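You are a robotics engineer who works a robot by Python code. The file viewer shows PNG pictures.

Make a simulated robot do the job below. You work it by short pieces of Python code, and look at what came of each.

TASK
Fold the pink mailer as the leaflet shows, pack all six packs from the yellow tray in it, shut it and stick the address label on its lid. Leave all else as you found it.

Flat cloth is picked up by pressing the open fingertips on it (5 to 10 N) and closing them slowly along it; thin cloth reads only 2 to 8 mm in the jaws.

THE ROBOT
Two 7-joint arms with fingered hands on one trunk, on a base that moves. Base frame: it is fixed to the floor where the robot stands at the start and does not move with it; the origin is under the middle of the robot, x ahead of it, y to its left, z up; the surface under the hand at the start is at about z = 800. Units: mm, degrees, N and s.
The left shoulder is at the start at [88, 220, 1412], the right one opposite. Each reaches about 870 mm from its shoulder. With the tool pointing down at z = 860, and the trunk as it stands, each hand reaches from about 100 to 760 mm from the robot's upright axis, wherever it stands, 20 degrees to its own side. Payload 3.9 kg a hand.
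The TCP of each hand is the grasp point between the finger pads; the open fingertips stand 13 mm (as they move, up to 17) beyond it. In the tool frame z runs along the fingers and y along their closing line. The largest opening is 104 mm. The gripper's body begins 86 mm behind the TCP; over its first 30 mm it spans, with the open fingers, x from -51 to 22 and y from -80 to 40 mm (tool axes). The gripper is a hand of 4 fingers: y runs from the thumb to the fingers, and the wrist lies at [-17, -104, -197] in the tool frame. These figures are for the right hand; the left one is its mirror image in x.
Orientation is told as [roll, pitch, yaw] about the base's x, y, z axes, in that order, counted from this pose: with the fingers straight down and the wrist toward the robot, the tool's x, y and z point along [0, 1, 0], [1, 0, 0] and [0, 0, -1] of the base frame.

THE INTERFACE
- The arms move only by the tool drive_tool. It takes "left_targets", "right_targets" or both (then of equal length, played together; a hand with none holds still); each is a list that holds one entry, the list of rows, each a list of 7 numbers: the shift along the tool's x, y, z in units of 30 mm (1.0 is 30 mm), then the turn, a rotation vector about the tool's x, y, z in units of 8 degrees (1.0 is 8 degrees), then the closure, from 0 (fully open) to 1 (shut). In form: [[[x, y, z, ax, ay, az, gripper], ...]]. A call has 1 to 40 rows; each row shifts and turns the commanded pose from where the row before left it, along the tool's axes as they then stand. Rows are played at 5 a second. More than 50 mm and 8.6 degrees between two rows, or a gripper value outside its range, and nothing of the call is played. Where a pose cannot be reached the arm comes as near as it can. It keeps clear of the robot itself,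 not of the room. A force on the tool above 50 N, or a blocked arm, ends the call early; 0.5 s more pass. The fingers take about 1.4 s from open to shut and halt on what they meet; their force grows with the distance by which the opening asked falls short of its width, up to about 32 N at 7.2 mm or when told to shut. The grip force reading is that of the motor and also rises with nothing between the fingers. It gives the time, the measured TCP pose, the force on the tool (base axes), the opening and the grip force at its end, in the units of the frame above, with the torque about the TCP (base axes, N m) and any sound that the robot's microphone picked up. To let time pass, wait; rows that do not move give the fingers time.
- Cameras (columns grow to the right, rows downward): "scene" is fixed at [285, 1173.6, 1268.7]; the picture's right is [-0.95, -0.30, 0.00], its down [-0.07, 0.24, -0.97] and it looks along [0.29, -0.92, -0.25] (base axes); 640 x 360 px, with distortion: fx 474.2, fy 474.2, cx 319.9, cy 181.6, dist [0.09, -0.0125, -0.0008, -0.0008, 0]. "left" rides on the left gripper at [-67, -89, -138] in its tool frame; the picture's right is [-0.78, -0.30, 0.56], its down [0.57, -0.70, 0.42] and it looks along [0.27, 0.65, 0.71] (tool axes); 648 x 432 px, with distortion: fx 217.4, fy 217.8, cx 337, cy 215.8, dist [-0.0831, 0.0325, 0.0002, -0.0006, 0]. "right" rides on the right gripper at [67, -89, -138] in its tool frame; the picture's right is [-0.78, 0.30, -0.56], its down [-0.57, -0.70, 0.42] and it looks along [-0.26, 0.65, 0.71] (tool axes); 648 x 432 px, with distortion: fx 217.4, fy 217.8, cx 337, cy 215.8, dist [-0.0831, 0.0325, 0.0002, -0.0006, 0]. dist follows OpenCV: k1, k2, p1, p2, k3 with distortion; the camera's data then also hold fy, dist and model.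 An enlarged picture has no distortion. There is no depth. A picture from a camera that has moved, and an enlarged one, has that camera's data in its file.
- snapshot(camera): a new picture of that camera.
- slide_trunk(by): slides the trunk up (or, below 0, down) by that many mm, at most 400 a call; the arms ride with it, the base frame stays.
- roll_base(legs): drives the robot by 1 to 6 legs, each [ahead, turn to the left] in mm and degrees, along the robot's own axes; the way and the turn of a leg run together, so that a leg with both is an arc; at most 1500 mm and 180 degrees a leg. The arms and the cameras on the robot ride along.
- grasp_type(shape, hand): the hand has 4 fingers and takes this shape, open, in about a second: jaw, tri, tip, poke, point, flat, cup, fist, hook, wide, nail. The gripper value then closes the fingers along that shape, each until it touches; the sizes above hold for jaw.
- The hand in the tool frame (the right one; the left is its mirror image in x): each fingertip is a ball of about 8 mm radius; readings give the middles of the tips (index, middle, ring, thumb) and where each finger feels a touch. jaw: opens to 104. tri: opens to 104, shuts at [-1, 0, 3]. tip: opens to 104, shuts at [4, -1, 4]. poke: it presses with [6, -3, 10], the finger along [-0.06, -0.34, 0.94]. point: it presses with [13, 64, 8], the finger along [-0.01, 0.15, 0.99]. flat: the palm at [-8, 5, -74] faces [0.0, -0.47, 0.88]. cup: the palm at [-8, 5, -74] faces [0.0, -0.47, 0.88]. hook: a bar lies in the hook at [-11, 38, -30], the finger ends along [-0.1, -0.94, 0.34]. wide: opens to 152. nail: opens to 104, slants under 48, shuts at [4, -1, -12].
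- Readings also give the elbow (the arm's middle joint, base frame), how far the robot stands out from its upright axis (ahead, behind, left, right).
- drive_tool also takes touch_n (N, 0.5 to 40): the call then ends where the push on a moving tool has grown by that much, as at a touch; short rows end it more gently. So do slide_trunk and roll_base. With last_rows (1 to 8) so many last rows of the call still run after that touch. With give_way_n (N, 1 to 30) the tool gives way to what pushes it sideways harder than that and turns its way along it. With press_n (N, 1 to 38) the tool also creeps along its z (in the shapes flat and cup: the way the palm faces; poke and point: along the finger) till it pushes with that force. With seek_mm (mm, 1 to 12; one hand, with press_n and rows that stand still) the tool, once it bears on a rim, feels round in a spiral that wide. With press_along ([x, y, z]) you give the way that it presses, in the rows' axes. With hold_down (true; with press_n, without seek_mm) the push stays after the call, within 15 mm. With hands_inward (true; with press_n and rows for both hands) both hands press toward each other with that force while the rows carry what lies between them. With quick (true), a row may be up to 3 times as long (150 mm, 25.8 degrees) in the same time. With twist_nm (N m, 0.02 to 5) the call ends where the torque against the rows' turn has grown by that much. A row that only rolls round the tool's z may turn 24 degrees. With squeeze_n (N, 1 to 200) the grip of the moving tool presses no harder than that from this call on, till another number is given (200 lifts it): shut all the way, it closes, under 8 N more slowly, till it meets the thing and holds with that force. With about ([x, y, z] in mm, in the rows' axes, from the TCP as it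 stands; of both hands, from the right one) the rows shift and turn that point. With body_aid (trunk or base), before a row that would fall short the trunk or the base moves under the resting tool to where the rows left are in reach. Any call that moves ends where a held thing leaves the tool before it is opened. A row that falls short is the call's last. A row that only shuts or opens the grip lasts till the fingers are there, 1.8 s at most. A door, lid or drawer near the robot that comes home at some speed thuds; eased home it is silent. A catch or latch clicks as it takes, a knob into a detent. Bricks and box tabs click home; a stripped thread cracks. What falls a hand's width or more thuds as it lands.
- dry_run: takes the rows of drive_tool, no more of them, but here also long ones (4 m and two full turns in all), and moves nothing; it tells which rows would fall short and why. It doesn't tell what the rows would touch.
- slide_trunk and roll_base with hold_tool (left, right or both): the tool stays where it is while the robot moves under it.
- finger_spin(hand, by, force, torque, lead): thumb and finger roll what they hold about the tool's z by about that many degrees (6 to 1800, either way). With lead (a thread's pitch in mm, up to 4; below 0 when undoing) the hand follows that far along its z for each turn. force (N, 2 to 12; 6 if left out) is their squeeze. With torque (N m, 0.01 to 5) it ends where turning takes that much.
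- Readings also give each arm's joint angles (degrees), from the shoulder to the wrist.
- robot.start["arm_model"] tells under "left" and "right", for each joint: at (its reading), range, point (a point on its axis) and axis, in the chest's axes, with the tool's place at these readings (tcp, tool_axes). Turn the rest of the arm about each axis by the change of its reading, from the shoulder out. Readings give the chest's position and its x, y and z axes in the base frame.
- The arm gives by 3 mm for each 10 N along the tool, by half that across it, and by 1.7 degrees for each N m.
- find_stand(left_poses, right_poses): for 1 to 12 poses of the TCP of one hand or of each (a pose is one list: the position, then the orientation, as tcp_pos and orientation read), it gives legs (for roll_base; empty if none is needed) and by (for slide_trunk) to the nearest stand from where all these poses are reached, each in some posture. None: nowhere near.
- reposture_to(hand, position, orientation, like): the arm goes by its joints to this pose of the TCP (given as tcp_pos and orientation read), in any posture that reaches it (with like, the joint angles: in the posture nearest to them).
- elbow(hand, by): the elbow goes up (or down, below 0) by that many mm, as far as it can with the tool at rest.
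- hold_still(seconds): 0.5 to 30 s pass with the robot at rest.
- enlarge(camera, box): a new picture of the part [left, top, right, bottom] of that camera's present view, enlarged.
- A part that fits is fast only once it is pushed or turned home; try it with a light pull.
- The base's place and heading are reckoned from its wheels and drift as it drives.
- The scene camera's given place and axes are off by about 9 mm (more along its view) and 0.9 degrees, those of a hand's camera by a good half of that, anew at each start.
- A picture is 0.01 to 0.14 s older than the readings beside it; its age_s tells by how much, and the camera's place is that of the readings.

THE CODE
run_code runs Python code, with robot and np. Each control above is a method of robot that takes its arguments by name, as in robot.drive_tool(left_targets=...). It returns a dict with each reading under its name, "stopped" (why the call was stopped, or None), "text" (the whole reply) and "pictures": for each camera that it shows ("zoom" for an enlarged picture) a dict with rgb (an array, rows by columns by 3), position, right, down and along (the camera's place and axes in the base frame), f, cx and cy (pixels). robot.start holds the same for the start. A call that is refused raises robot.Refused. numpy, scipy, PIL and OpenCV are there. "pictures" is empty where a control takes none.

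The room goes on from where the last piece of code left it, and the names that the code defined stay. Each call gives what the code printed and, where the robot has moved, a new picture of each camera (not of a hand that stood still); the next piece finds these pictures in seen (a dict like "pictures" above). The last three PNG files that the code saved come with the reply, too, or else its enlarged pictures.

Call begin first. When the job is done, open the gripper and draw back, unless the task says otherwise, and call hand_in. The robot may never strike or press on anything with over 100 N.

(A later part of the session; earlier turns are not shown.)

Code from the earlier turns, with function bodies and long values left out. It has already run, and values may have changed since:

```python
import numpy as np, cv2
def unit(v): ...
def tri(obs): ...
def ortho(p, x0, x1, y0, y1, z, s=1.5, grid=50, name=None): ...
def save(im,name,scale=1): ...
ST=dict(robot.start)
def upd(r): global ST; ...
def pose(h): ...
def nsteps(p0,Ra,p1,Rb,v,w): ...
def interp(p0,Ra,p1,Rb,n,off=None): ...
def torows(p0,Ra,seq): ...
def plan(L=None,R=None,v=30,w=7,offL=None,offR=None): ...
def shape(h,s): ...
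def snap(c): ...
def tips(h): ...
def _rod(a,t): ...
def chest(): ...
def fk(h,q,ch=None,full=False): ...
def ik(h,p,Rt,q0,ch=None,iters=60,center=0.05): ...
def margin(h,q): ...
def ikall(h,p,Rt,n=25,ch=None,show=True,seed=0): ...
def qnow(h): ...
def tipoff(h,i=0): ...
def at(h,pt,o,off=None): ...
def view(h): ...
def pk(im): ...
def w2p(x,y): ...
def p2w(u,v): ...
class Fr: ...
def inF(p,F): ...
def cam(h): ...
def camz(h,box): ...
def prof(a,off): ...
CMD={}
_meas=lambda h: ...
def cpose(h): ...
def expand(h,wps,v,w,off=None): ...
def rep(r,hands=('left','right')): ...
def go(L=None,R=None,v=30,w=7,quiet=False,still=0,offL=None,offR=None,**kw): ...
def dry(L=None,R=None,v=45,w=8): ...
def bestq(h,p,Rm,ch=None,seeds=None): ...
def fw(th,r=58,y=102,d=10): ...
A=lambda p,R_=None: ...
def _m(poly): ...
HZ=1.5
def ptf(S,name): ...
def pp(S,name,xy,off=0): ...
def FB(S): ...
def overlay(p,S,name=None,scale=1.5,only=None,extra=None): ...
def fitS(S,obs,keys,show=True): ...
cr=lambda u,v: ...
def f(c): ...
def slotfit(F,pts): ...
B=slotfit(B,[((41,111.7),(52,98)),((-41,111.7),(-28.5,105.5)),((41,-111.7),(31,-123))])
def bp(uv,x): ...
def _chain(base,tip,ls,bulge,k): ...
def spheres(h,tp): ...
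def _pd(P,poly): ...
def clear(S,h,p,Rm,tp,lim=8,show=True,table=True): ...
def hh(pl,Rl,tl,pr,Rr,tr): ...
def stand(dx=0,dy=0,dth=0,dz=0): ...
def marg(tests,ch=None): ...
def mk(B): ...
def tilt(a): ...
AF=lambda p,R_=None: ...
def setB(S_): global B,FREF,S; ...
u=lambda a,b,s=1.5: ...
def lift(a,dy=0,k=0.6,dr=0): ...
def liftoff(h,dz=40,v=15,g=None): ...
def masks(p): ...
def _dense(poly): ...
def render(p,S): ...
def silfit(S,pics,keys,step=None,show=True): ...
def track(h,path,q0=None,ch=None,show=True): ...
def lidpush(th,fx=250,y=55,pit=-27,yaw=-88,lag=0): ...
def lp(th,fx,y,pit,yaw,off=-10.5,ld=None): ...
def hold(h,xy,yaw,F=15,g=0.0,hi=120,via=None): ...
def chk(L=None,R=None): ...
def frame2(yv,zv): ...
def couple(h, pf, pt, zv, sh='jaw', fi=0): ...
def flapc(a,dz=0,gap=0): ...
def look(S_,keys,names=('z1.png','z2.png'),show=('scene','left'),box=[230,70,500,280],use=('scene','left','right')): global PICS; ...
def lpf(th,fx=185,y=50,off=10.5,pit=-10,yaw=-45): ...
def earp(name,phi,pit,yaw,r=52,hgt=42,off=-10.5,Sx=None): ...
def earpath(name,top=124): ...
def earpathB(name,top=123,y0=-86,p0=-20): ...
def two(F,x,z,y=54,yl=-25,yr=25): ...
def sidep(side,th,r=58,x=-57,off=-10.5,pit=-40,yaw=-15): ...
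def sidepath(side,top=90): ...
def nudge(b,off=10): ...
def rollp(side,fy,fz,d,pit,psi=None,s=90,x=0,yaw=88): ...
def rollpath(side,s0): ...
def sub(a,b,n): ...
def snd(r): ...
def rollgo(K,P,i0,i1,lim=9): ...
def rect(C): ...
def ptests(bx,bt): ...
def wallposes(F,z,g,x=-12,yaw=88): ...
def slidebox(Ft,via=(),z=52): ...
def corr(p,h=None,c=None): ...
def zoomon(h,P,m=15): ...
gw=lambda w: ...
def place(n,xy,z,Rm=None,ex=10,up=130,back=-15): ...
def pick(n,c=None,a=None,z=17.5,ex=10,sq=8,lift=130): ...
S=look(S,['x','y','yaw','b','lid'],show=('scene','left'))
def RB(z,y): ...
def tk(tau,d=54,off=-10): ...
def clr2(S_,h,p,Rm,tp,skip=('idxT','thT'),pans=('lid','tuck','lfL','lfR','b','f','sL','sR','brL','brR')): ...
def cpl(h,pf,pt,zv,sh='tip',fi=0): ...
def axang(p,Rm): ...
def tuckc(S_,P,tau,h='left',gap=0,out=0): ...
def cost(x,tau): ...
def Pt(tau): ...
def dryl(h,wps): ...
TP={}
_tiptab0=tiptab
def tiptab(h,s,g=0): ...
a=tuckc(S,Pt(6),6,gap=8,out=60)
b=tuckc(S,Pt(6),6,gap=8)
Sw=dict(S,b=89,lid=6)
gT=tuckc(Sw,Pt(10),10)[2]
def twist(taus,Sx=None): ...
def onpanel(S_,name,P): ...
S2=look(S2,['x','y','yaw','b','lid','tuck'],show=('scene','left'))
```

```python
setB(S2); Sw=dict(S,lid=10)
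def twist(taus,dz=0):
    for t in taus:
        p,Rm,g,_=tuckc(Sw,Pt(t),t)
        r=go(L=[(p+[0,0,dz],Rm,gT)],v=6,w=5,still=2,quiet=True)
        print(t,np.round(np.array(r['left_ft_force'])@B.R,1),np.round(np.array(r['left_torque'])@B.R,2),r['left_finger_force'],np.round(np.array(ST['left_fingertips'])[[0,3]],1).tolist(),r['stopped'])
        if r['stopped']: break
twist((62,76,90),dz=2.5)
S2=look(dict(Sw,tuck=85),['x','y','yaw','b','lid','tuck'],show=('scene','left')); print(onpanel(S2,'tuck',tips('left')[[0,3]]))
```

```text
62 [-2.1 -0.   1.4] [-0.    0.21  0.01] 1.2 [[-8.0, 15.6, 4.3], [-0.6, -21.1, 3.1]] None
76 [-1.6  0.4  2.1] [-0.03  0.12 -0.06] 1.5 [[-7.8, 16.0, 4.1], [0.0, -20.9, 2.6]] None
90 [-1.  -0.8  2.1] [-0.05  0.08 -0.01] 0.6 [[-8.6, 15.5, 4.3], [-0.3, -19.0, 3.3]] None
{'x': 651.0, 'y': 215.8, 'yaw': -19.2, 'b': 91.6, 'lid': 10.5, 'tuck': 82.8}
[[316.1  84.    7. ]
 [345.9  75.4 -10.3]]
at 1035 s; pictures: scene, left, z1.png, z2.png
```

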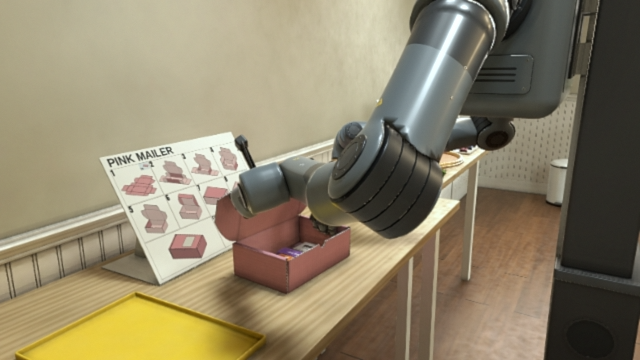

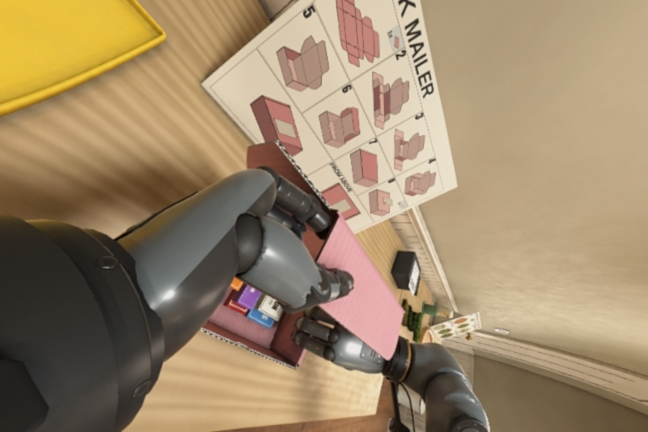

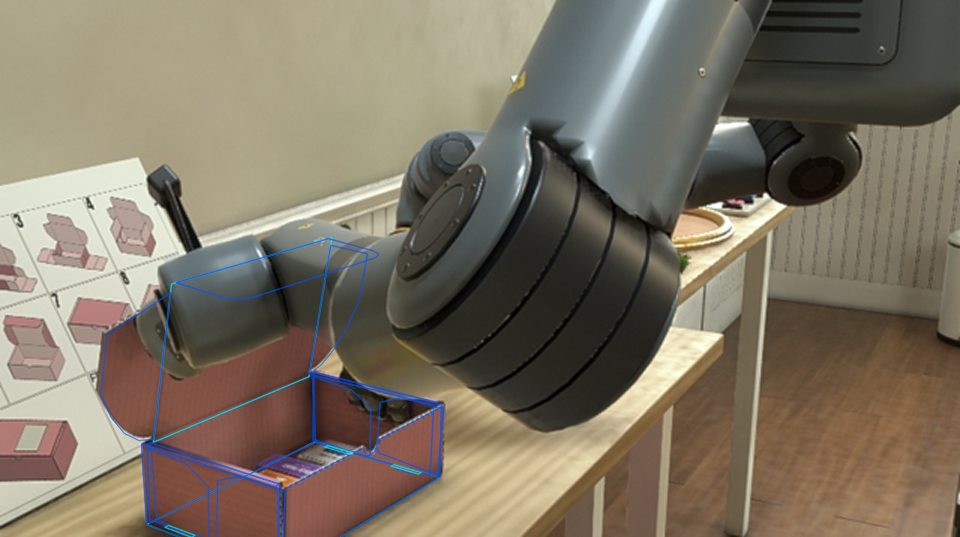

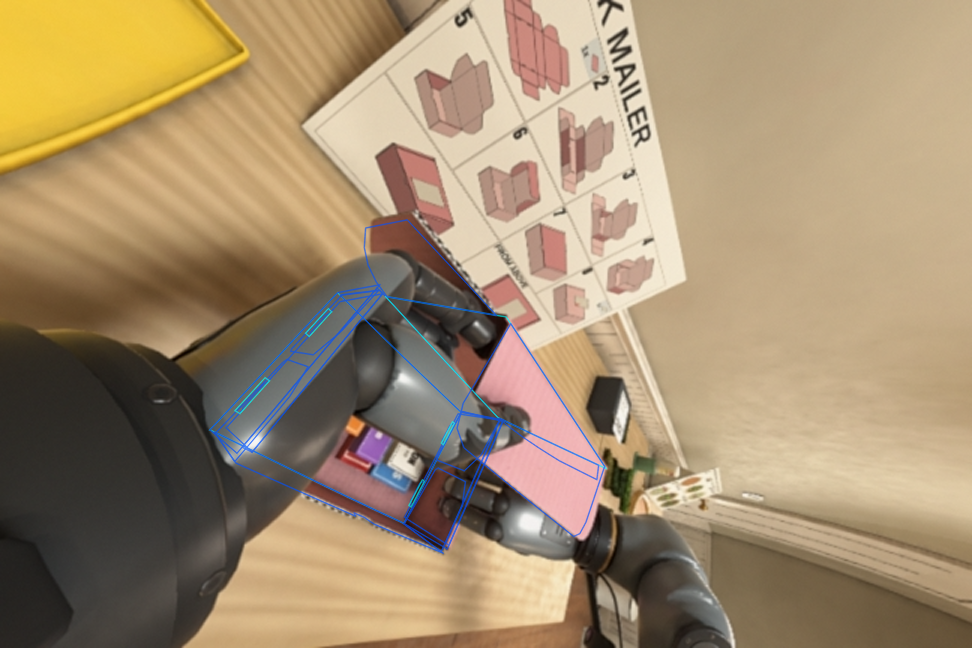

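```python
setB(S2); Sw=dict(S,lid=10)
clear(dict(Sw,tuck=100),'right',*pose('right'),ST['right_fingertips'],lim=40)
def Pt(tau):
    ks=[0,50,80,105]; src=[dict(di=20,do=50,yi=76,yo=76,za=0,zn=0),dict(di=20,do=50,yi=76,yo=76,za=0,zn=0),dict(di=20,do=50,yi=81,yo=75,za=-0.03,zn=-0.06),dict(di=21,do=50,yi=87,yo=74.5,za=-0.08,zn=-0.21)]
    return {k:float(np.interp(tau,ks,[s[k] for s in src])) for k in src[0]}
twist((96,104),dz=2.5)
S2=look(dict(Sw,tuck=98),['x','y','yaw','b','lid','tuck'],show=('left',),names=('z1.png',)); print(onpanel(S2,'tuck',tips('left')[[0,3]]))
twist((85,68,58),dz=2.5)
S3=look(dict(S2,tuck=60),['lid','tuck'],show=('left',),names=('z2.png',))
```

```text
{'f': (28, 'idx1'), 'lid': (38, 'palm'), 'tuck': (31, 'palm'), 'lfR': (19, 'flange'), 'eFR': (-1, 'idxT'), 'eBR': (2, 'ringT'), 'sR': (-4, 'thT'), 'brR': (5, 'th2'), 'inR': (-4, 'idxT')}
96 [-1.8  2.   3. ] [-0.04  0.05 -0.06] 0.2 [[-7.4, 15.9, 4.4], [-1.4, -22.5, 4.3]] None
t=1037.4 STOP: stopped in row 3 (left hand): the held thing left the tool; the commanded pose is now the measured one
 L p [9.2, 82.9, 209.8] o [-99.8, 23.2, 18.4] F [-0.5, -0.3, 3.1] w 22.7 ff 0.1 idx [28, 86, 211] th [-7, 74, 220] q [-4, 45, -42, 110, 48, 8, 96]
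  * left_touch: [[-14.0, 32.0, -6.3], -, -, [5.3, -17.4, 3.2]]
  * right_touch: [[8.0, 7.1, 4.0], [-11.7, 5.7, 4.3], [-30.3, 4.6, -0.1], [-0.4, -2.8, 2.4]]
  !! left off by 4.9 mm 2.0 deg [-0.4 -0.2  4.8]
104 [-0.5 -0.3  3.1] [-0.05  0.07 -0.01] 0.1 [[-7.7, 17.5, 4.2], [-1.5, -21.2, 4.0]] stopped in row 3 (left hand): the held thing left the tool; the commanded pose is now the measured one
{'x': 651.1, 'y': 215.8, 'yaw': -19.3, 'b': 91.1, 'lid': 11.5, 'tuck': 93.5}
[[316.4  86.3   7.1]
 [348.1  73.5 -12. ]]
85 [ 0.7 -0.8  2.6] [0.02 0.03 0.02] 0.1 [[-7.7, 17.5, 4.2], [0.5, -19.3, 3.4]] None
68 [ 0.   0.2 -0.2] [-0.04  0.04  0.01] 0.2 [[-7.7, 17.5, 4.2], [-0.7, -18.4, 3.0]] None
58 [-0.7 -0.1  0. ] [-0.01  0.02  0.01] 0.0 [[-7.7, 17.5, 4.2], [-0.2, -19.7, 3.1]] None
{'lid': 7.8, 'tuck': 85.6}
at 1042 s; pictures: scene, left, z1.png, z2.png
```

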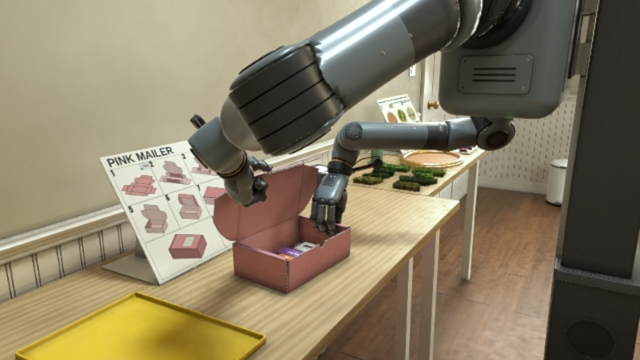

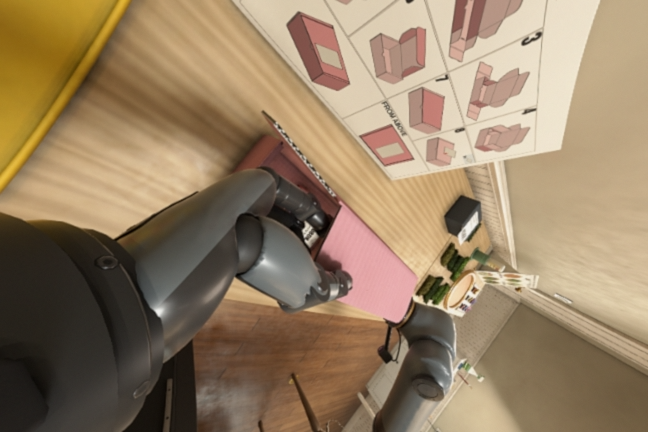

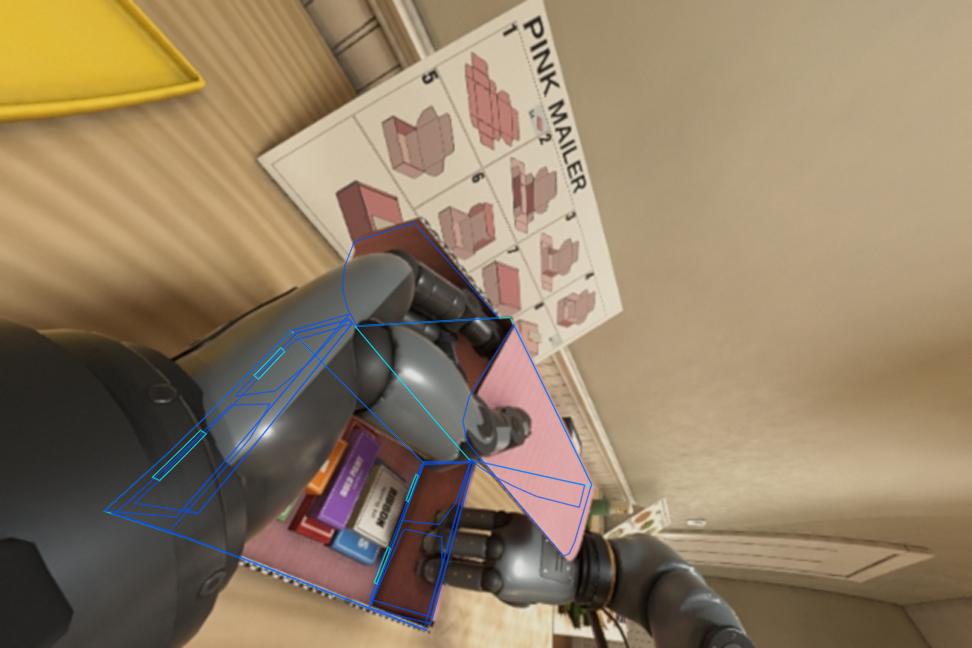

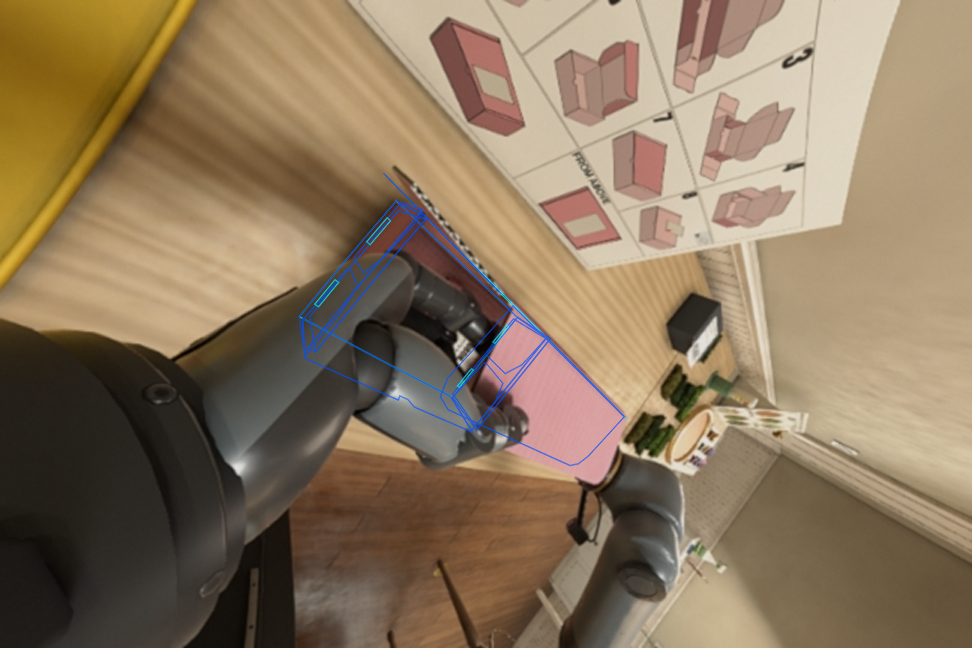

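```python
CMD.pop('left',None)
p,Rm=pose('left')
r=go(L=[(None,None,0.68)],still=2,quiet=True)
r=go(L=[(p+B.R@[-3,40,2],None),(p+B.R@[-15,130,10],None)],v=12,still=2)
S2=look(dict(S,tuck=62,lid=8),['x','y','yaw','b','lid','tuck','lfL'],show=('scene','left'))
setB(S2)
def flapp(S_,a,h='left',s=55,r_=48,gap=0,zv=(0.05,-1,-0.4),g=0.0):
    sg=1 if h=='left' else -1; n='lfL' if h=='left' else 'lfR'; S2=dict(S_,**{n:a}); F=FB(S_)
    z=unit(np.array(zv)*[1,sg,1]); y=unit(np.array([1.,0,0])-z*z[0]); Rm=F.R@np.c_[np.cross(y,z),y,z]
    p,_=at(h,F.w(pp(S2,n,(150+s,sg*(106.5+r_)),-10-gap)),Rm,tiptab(h,'tip',g)[0])
    return p,Rm,g,S2
FP=[(0,S['lid'],12),(0,S['lid'],0),(15,14,0),(35,18,0),(55,16,0),(75,12,0),(96,8,0)]
for a,l,gap in FP:
    p,Rm,g,S_=flapp(dict(S,lid=l),a,gap=gap)
    print(a,np.round(B.l(p)),clear(S_,'left',p,Rm,tiptab('left','tip',g),lim=12,show=False),marg([('left',p,Rm)]),hh(p,Rm,tiptab('left','tip',g),*pose('right'),ST['right_fingertips'])[0],clear(S_,'right',*pose('right'),ST['right_fingertips'],lim=15,show=False).get('lfR'))
```

```text
t=1046.2
 L p [-7.0, 211.0, 242.4] o [-81.0, 66.9, 12.1] F [-0.3, -0.2, -0.2] w 33.1 ff 0.1 idx [11, 210, 225] th [-16, 206, 265] q [14, 73, -31, 106, 121, -50, 79]
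  * right_touch: [[8.4, 7.3, 4.0], [-11.4, 6.2, 3.9], [-30.5, 4.6, 0.1], [-1.4, -3.1, 3.1]]
{'x': 650.9, 'y': 216.1, 'yaw': -19.6, 'b': 88.7, 'lid': 8.2, 'tuck': 63.7, 'lfL': 1.4}
0 [ 30. 156. 117.] {'lfL': (12, 'idxT')} [63] 207 None
0 [ 18. 156. 116.] {'lfL': (0, 'idxT')} [61] 208 None
15 [  0. 157. 113.] {'lfL': (0, 'idxT')} [58] 212 None
35 [-19. 153. 107.] {'lfL': (0, 'idxT')} [56] 213 (11, 'flange')
55 [-31. 144. 105.] {'lfL': (0, 'idxT')} [53] 206 None
75 [-38. 130. 106.] {'lfL': (0, 'idxT')} [50] 192 None
96 [-40. 113. 109.] {'lfL': (0, 'idxT')} [48] 176 None
at 1046 s; pictures: scene, left, z1.png, z2.png
```

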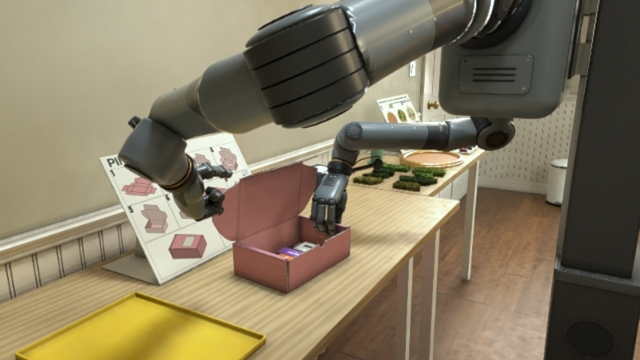

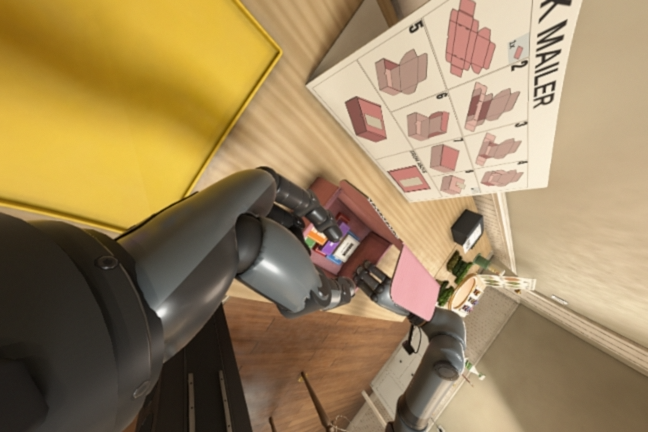

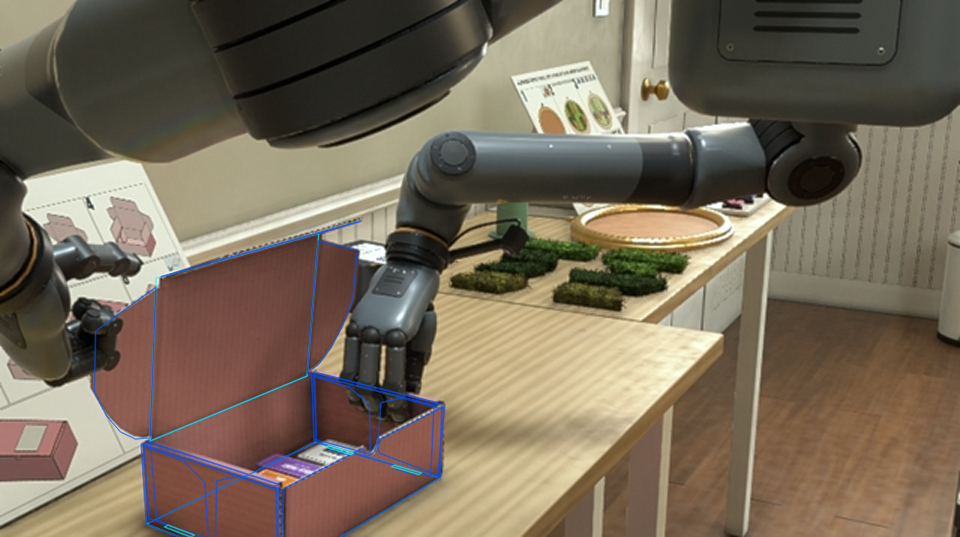

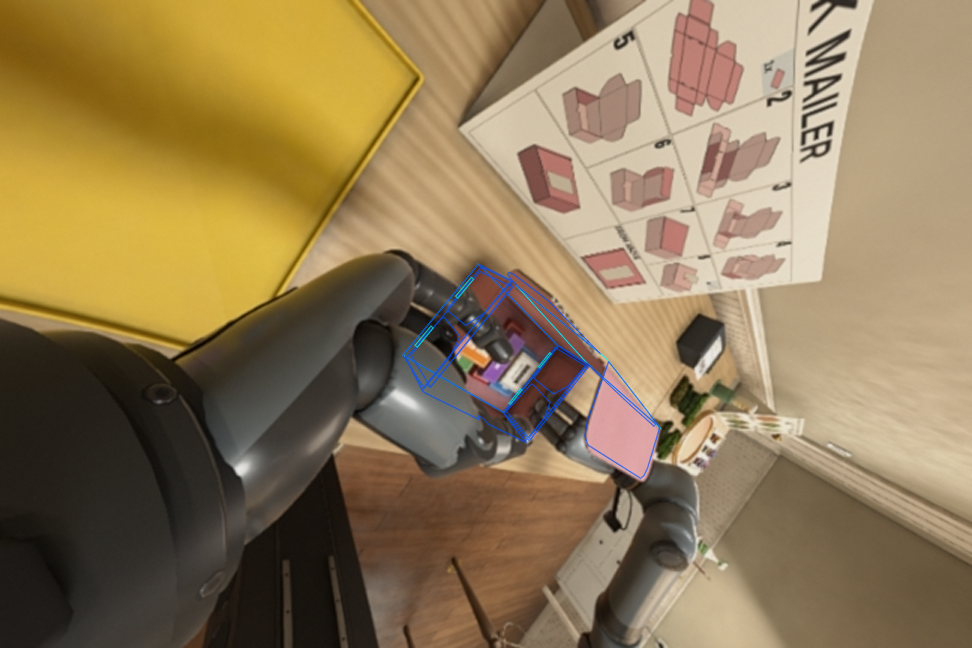

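```python
CMD.clear()
r=go(R=[(None,None,1.0)],still=2,squeeze_n=28,quiet=True)
r=go(R=[(None,None,1.0)],still=6,press_n=12,hold_down=True)
p,Rm,g,_=flapp(S,0,gap=14)
L=[(B.w([-5,240,200]),None,0.3),(p+B.R@[0,75,25],Rm,0.0),(p,Rm,0.0)]
for s in plan(L=L)['left'][::2]: print(clear(S,'left',s[0],s[1],tiptab('left','tip',s[2]),lim=20,show=False),end=' ')
chk(L=L+[flapp(dict(S,lid=l),a)[:3] for a,l,_ in FP[1:]])
r=go(L=L[:2],v=22,w=8,still=1,quiet=True); CMD.pop('left',None)
r=go(L=L[2:],v=12,still=2)
print(np.round(ST['left_fingertips'],1).tolist(),np.round(B.l(ST['left_elbow'])))
S2=look(S,['x','y','yaw','lid'],show=('scene','left'))
```

```text
t=1048.7
 R p [-29.6, -114.9, 60.4] o [0.0, -0.2, 95.1] F [-2.8, -1.2, 11.9] w 4.0 ff 27.9 idx [-39, -104, 56] th [-29, -123, 58] q [7, 31, -30, 103, 61, -70, -58]
  * right_touch: [[7.8, 7.4, 3.6], [-10.4, 5.1, 3.9], [-30.3, 4.5, -1.5], [-1.1, -2.9, 2.9]]
{} {} {} {} {} {} {} {'lfL': (18, 'idxT')} t=1054.3
 L p [31.0, 155.1, 117.2] o [-68.1, -0.8, 2.1] F [0.4, 0.0, 0.5] w 102.1 ff 0.0 idx [88, 150, 128] th [-30, 151, 116] q [6, 36, -19, 83, 114, -42, -12]
  * right_touch: [[8.0, 7.0, 4.0], [-11.2, 4.9, 4.2], [-30.1, 3.7, 0.2], [-0.8, -3.5, 3.3]]
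[[-12.0, 56.5, 3.1], [10.5, -3.4, -46.1], [30.1, -7.2, -54.7], [-0.2, -61.2, 1.7]] [-398.  337.  318.]
{'x': 650.5, 'y': 215.5, 'yaw': -19.2, 'lid': 9.3}
at 1054 s; pictures: scene, left, z1.png, z2.png
```

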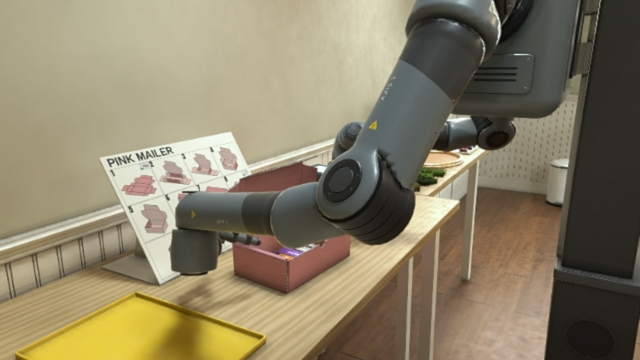

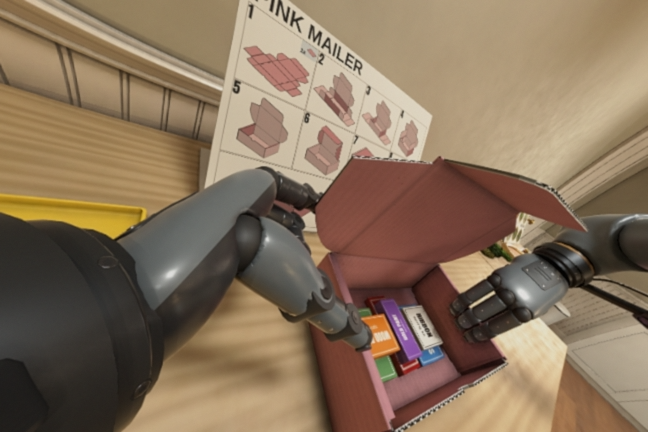

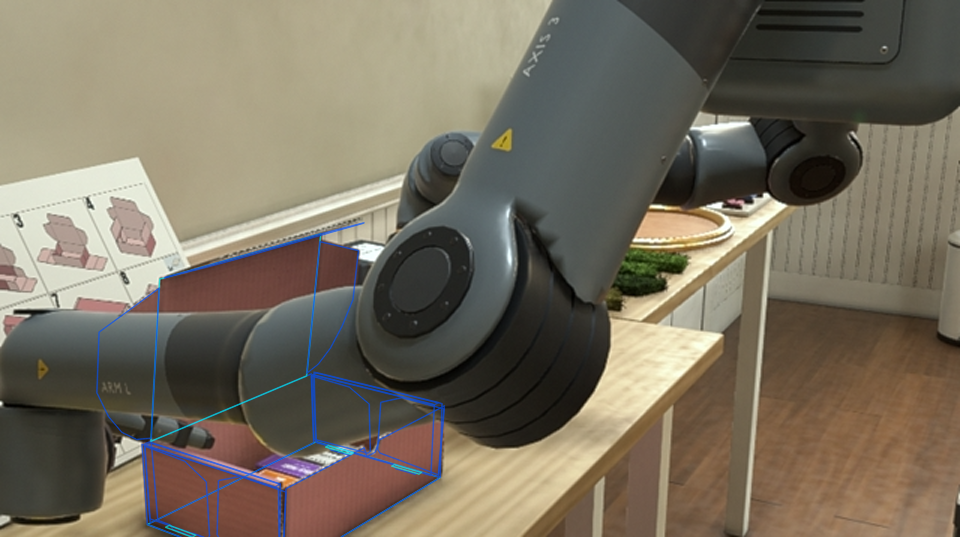

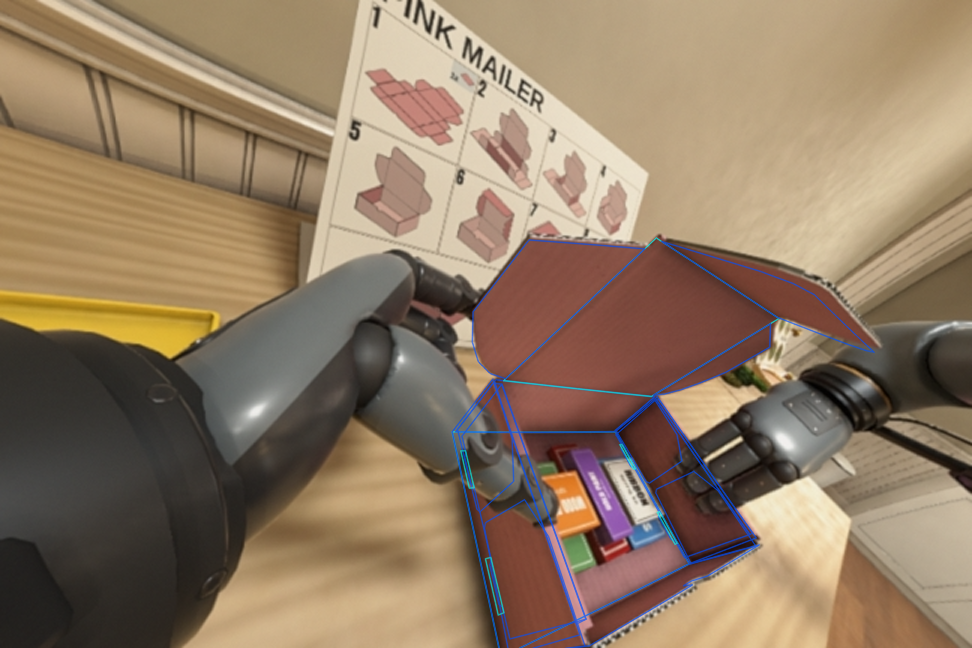

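```python
TP0=np.array(ST['left_fingertips'])
_tiptab1=tiptab
def tiptab(h,s,g=0):
    if s=='tip' and g<0.66:
        t=TP0+(TP[0.66]-TP0)*g/0.66
        return t*([1,1,1] if h=='left' else [-1,1,1])
    return _tiptab1(h,s,g)
def sweep(h,lst,**kw):
    K=h[0].upper()
    for a,l in lst:
        p,Rm,g,_=flapp(dict(S,lid=l),a,h=h,**kw)
        r=go(**{K:[(p,Rm,g)]},v=6,still=2,quiet=True)
        print(a,l,np.round(np.array(r[h+'_ft_force'])@B.R,1),np.round(B.l(tips(h)[0]),1),r['stopped'])
        if r['stopped']: break
CMD.pop('left',None)
sweep('left',[(0,9),(15,14),(32,18),(46,17)])
S2=look(dict(S,lfL=44,lid=18),['x','y','yaw','lid','lfL'],show=('right','left')); print(onpanel(S2,'lfL',tips('left')[0]))
```

```text
0 9 [-0.7  0.4 -0.1] [ 83.8 155.  131.1] None
15 14 [-0.3  0.3 -0.8] [ 64.3 155.5 128.5] None
32 18 [1.8 0.3 0.4] [ 46.7 152.9 123.3] None
46 17 [2.4 2.5 0.8] [ 37.5 148.7 119.9] None
{'x': 648.9, 'y': 217.9, 'yaw': -18.1, 'lid': 18.4, 'lfL': 45.1}
[202.3 148.3 -14.7]
at 1060 s; pictures: scene, left, z1.png, z2.png
```

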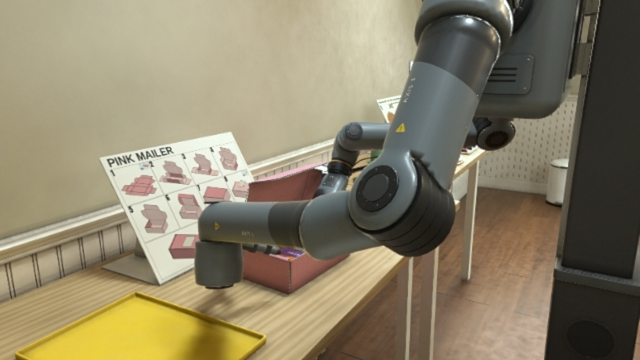

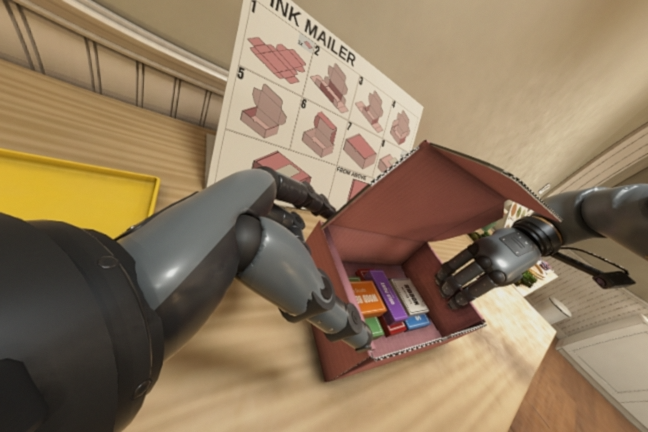

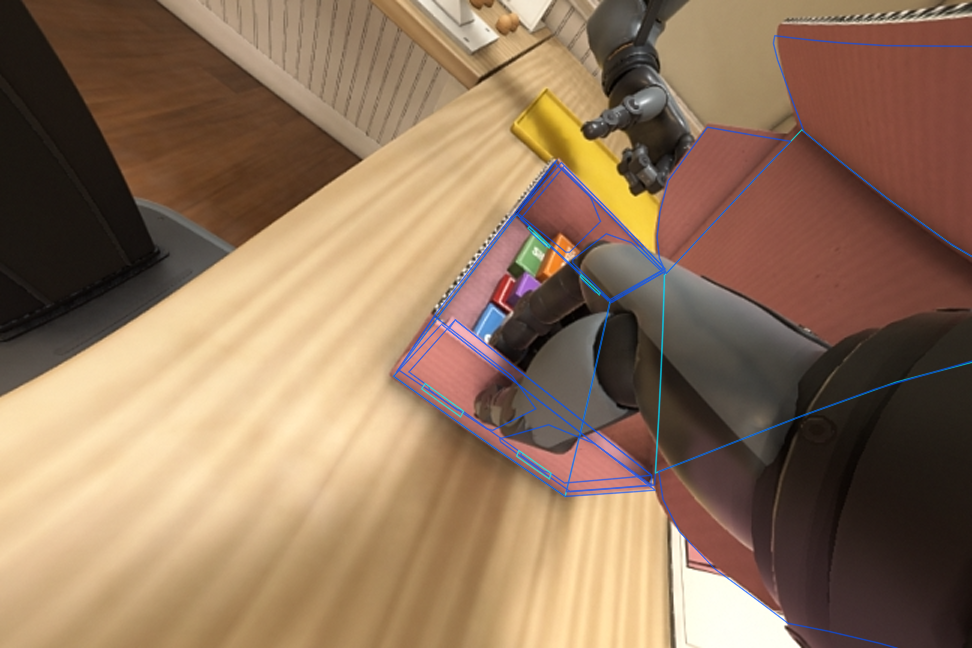

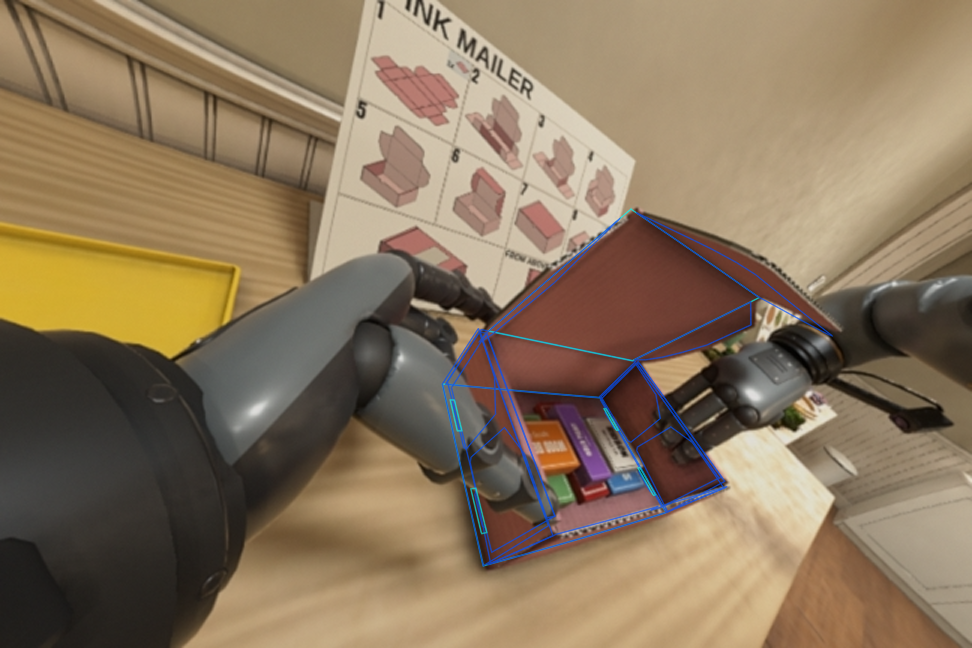

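```python
setB(dict(S2,tuck=57))
sweep('left',[(60,15),(75,12),(90,9)])
S2=look(dict(S,lfL=88,lid=10),['x','y','yaw','lid','lfL'],show=('right','left')); print(onpanel(S2,'lfL',tips('left')[0]))
sweep('left',[(70,9),(52,9)],gap=3)
p,Rm=pose('left'); r=go(L=[(p+B.R@[0,70,30],None)],v=15,still=1)
S3=look(dict(S2,lfL=55),['x','y','yaw','lid','lfL','tuck'],show=('right',),names=('z3.png',))
```

```text
60 15 [1.9 2.4 0.1] [ 24.7 139.9 117.8] None
75 12 [1.5 1.8 0.1] [ 16.6 129.  118.6] None
90 9 [ 1.   2.7 -0.8] [ 13.1 116.7 120.4] None
{'x': 645.3, 'y': 218.7, 'yaw': -15.6, 'lid': 15.4, 'lfL': 86.5}
[207.1 150.2  -7.1]
70 9 [-0.   0.1 -0.3] [ 28.5 133.  123.9] None
52 9 [ 0.  -0.1  0.2] [ 42.1 145.6 125.9] None
t=1069.0
 L p [-18.8, 221.3, 144.5] o [-68.2, -1.2, 2.5] F [-1.1, -0.2, 1.2] w 99.1 ff 0.0 idx [39, 216, 155] th [-80, 217, 143] q [-5, 45, -11, 92, 121, -45, -14]
  * right_touch: [[7.8, 5.6, 2.3], [-10.8, 5.7, 3.9], [-29.7, 4.5, -0.7], [0.5, -3.6, 2.8]]
  !! left off by 2.8 mm 0.2 deg [-2.7  0.7 -0.5]
{'x': 645.5, 'y': 219.7, 'yaw': -15.6, 'lid': 12.8, 'lfL': 62.4, 'tuck': 59.9}
at 1069 s; pictures: scene, left, z1.png, z2.png, z3.png
```

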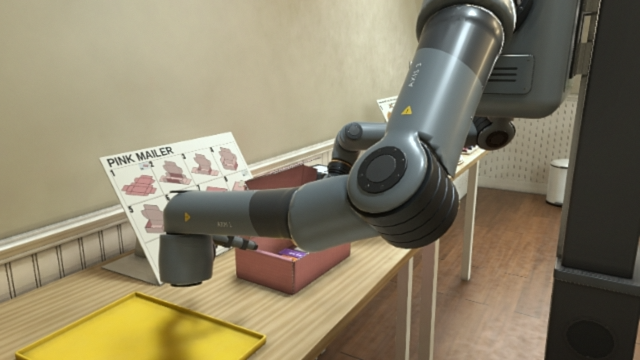

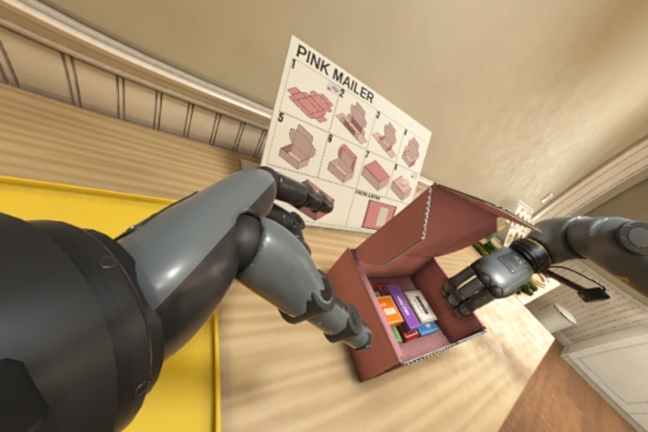

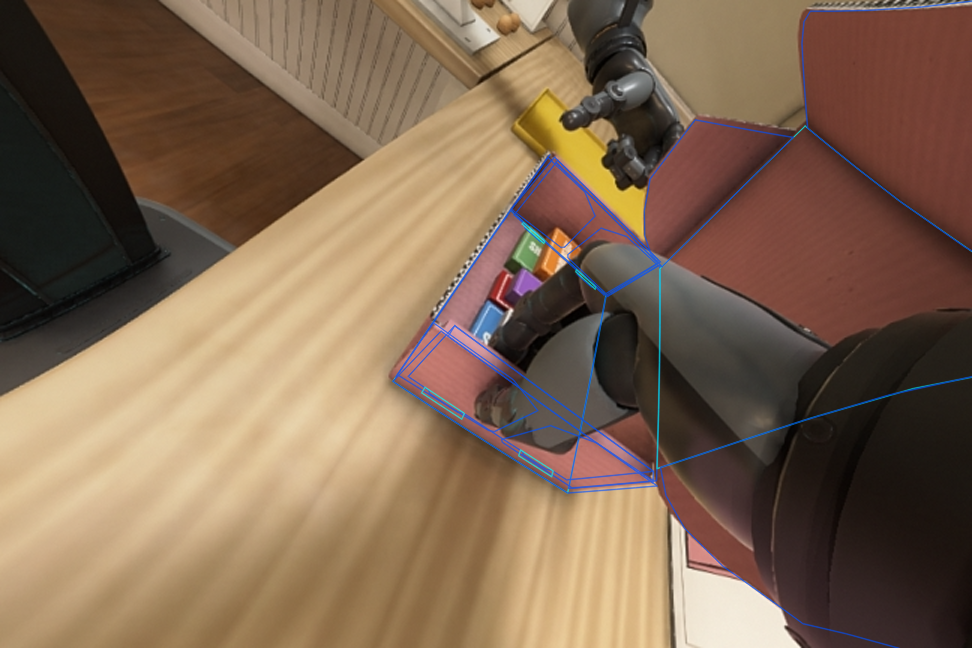

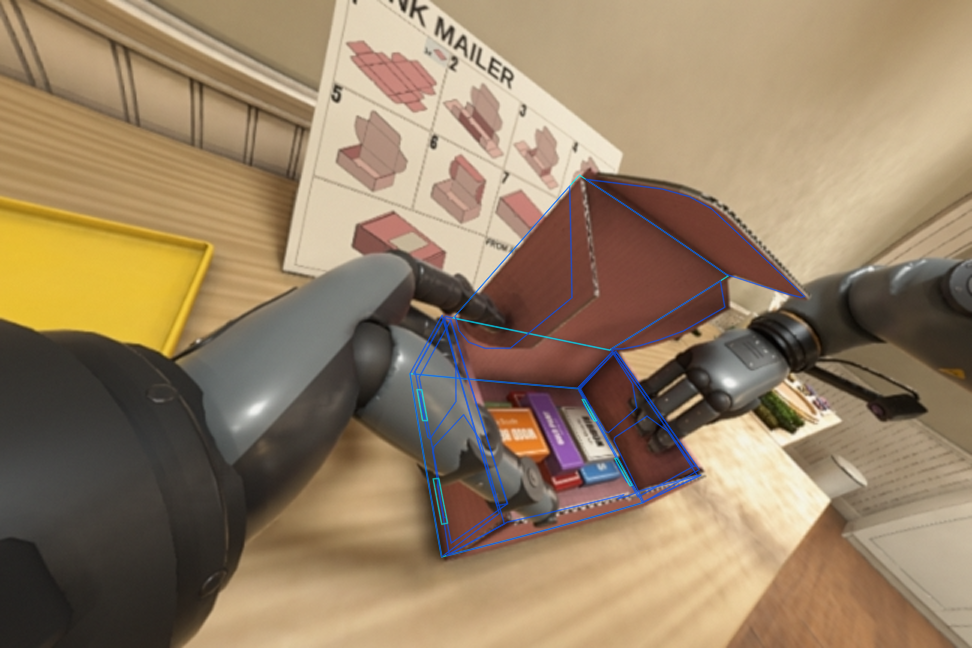

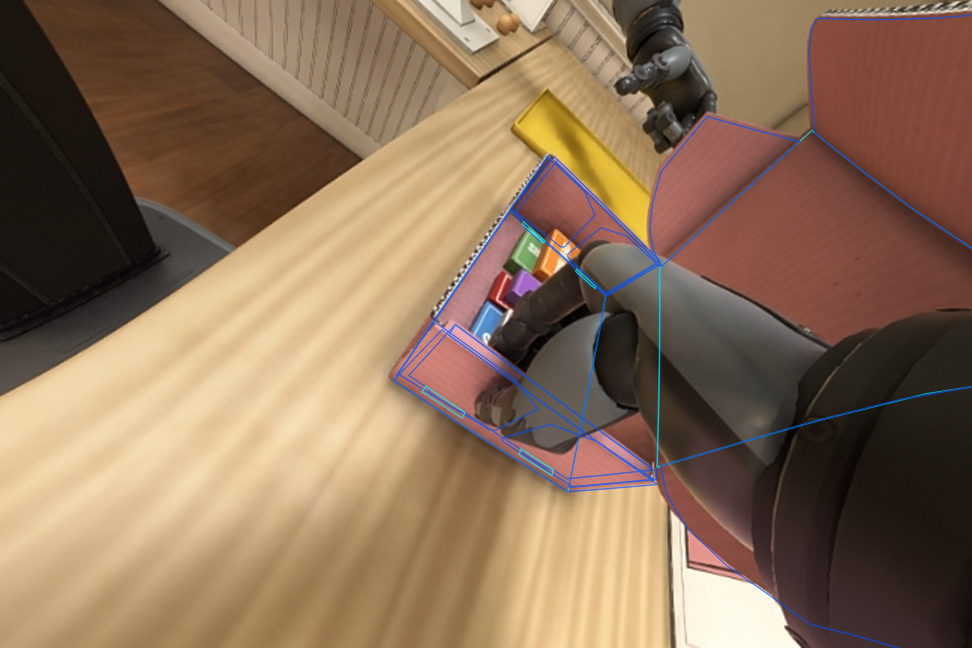

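```python
setB(S3); CMD.pop('left',None)
L=[(B.w([-90,190,190]),B.Rw([0,0,-40]),0.5),(B.w([-95,45,140]),B.Rw([0,0,0]),0.66)]
fin=(B.w([-79,45,60]),B.Rw([0,0,0]),0.66)
for s in plan(L=L+[(B.w([-79,45,115]),None),fin])['left'][::2]: print(clear(S,'left',s[0],s[1],tiptab('left','jaw',s[2]),lim=20,show=False),hh(s[0],s[1],tiptab('left','jaw',s[2]),*pose('right'),ST['right_fingertips'])[0],end=' ')
chk(L=L+[fin])
r=go(L=L[:1],v=25,w=8,still=1,quiet=True)
shape('left','jaw'); CMD.pop('left',None)
r=go(L=[(None,None,0.66)]+L[1:]+[(B.w([-79,45,105]),None)],v=22,w=8,still=2)
S2=look(S,['x','y','yaw','f'],show=('right','left'))
```

```text
{} 275 {} 264 {} 254 {} 246 {} 239 {} 231 {} 210 {} 166 {} 123 {} 97 {'f': (14, 'thT')} 91 t=1076.2
 L p [-79.3, 47.6, 103.6] o [0.4, 0.2, -0.1] F [0.9, -0.2, 0.7] w 35.4 ff 0.0 idx [-53, 38, 100] th [-105, 48, 100] q [-5, 25, -54, 116, -20, -71, 57]
  * right_touch: [[7.9, 5.0, 3.4], [-11.2, 6.0, 4.1], [-29.8, 4.6, 0.1], [0.1, -3.9, 2.9]]
  !! left off by 3.0 mm 0.5 deg [-0.3  2.6 -1.4]
{'x': 644.8, 'y': 219.3, 'yaw': -16.0, 'f': 85.5}
at 1076 s; pictures: scene, left, z1.png, z2.png
```

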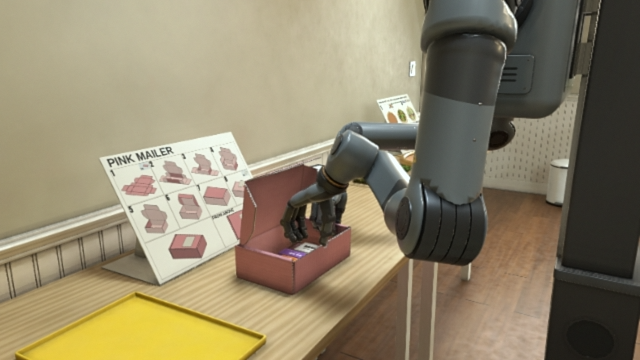

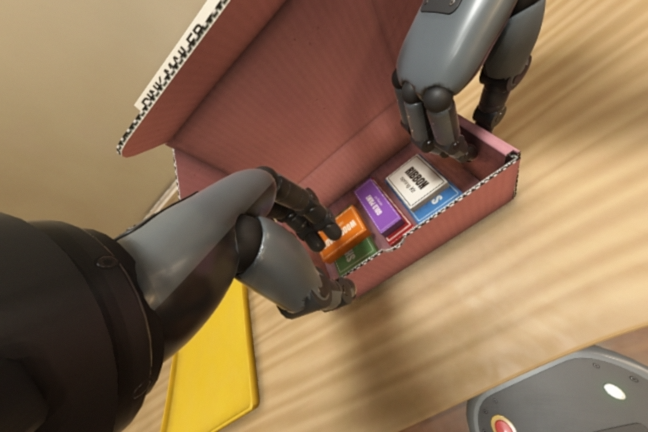

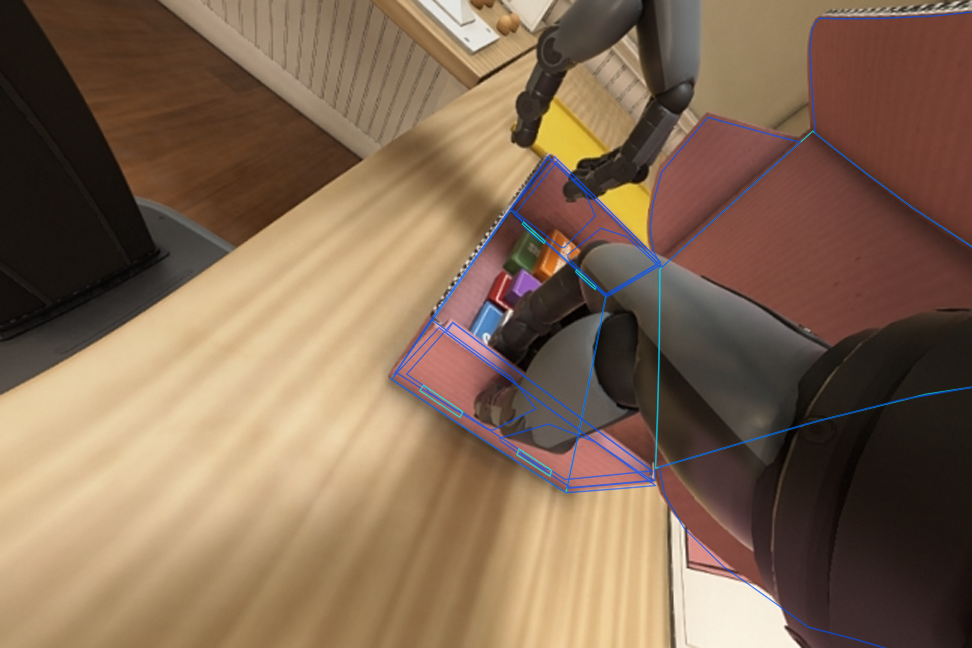

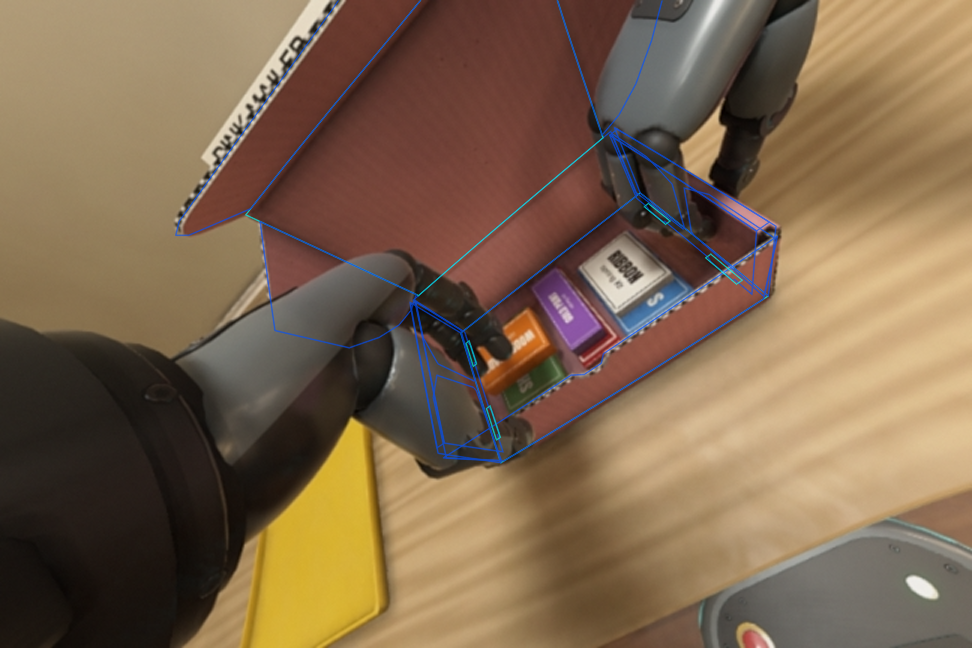

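```python
setB(S2); CMD.clear()
r=go(L=[(B.w([-79.5,45,60]),B.Rw([0,0,0]),0.66)],v=10,still=1,quiet=True)
r=go(L=[(None,None,1.0)],still=4,squeeze_n=22)
r=go(R=[(None,None,0.82),(None,None,0.66)],still=2,squeeze_n=200,quiet=True)
p,Rm=pose('right')
R_=[(p+[0,0,42],None),(p+B.R@[-15,-110,60],None)]
for s in plan(R=R_,v=12)['right'][::2]: print(clear(S,'right',s[0],s[1],tiptab('right','jaw',s[2]),lim=10,show=False),end=' ')
r=go(R=R_,v=12,still=1,quiet=True)
r=go(L=[(None,None,1.0)],still=6,press_n=12,hold_down=True)
shape('right','tip'); CMD.clear()
S2=look(S,['x','y','yaw','lid'],show=('scene','left')); setB(S2)
p,Rm,g,_=flapp(S,0,h='right',gap=14)
R_=[(p+B.R@[0,-75,25],Rm,0.0),(p,Rm,0.0)]
for s in plan(R=R_)['right'][::2]: print(clear(S,'right',s[0],s[1],tiptab('right','tip',s[2]),lim=15,show=False),end=' ')
FPR=[(0,12),(8,20),(20,22),(35,21),(50,19),(65,17),(78,15),(88,14)]
chk(R=R_+[flapp(dict(S,lid=l),a,h='right')[:3] for a,l in FPR])
for a,l in FPR[-2:]:
    x=flapp(dict(S,lid=l),a,h='right'); print(hh(*pose('left'),ST['left_fingertips'],x[0],x[1],tiptab('right','tip',0)))
```

```text
t=1080.0
 L p [-80.6, 44.6, 60.6] o [0.0, -0.2, 0.2] F [-0.7, -0.1, 0.5] w 0.2 ff 21.8 idx [-76, 38, 57] th [-90, 45, 57] q [-6, 24, -55, 108, -23, -64, 60]
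  * left_touch: [[-7.1, -0.6, 3.9], [11.3, -0.8, 2.6], [30.5, -1.2, 1.4], [0.1, -3.6, 1.5]]
  * right_touch: [[8.8, 6.4, 1.8], [-10.6, 5.9, 4.0], [-29.9, 5.0, -0.1], [0.1, -3.8, 2.9]]
{'inR': (10, 'idxT')} {} {} {} {} {} {} t=1087.1
 L p [-77.5, 43.2, 60.1] o [0.1, -0.4, 0.2] F [-1.6, 2.3, 12.5] w 0.2 ff 21.6 idx [-73, 37, 56] th [-86, 43, 57] q [-6, 24, -55, 108, -23, -64, 60]
  * left_touch: [[-7.2, -0.6, 3.7], [11.2, -1.0, 1.8], [29.7, -1.1, 1.3], [-0.4, -4.5, 2.0]]
  !! left off by 2.7 mm 0.5 deg [ 2.  -1.8  0.1]
{'x': 645.8, 'y': 219.2, 'yaw': -15.9, 'lid': 12.7}
{} {} {} {} {} {} {} {} {} {'lfR': (13, 'mid1')} (128, 'cam', 'thT')
(122, 'cam', 'thT')
at 1090 s; pictures: scene, right, left, z1.png, z2.png
```

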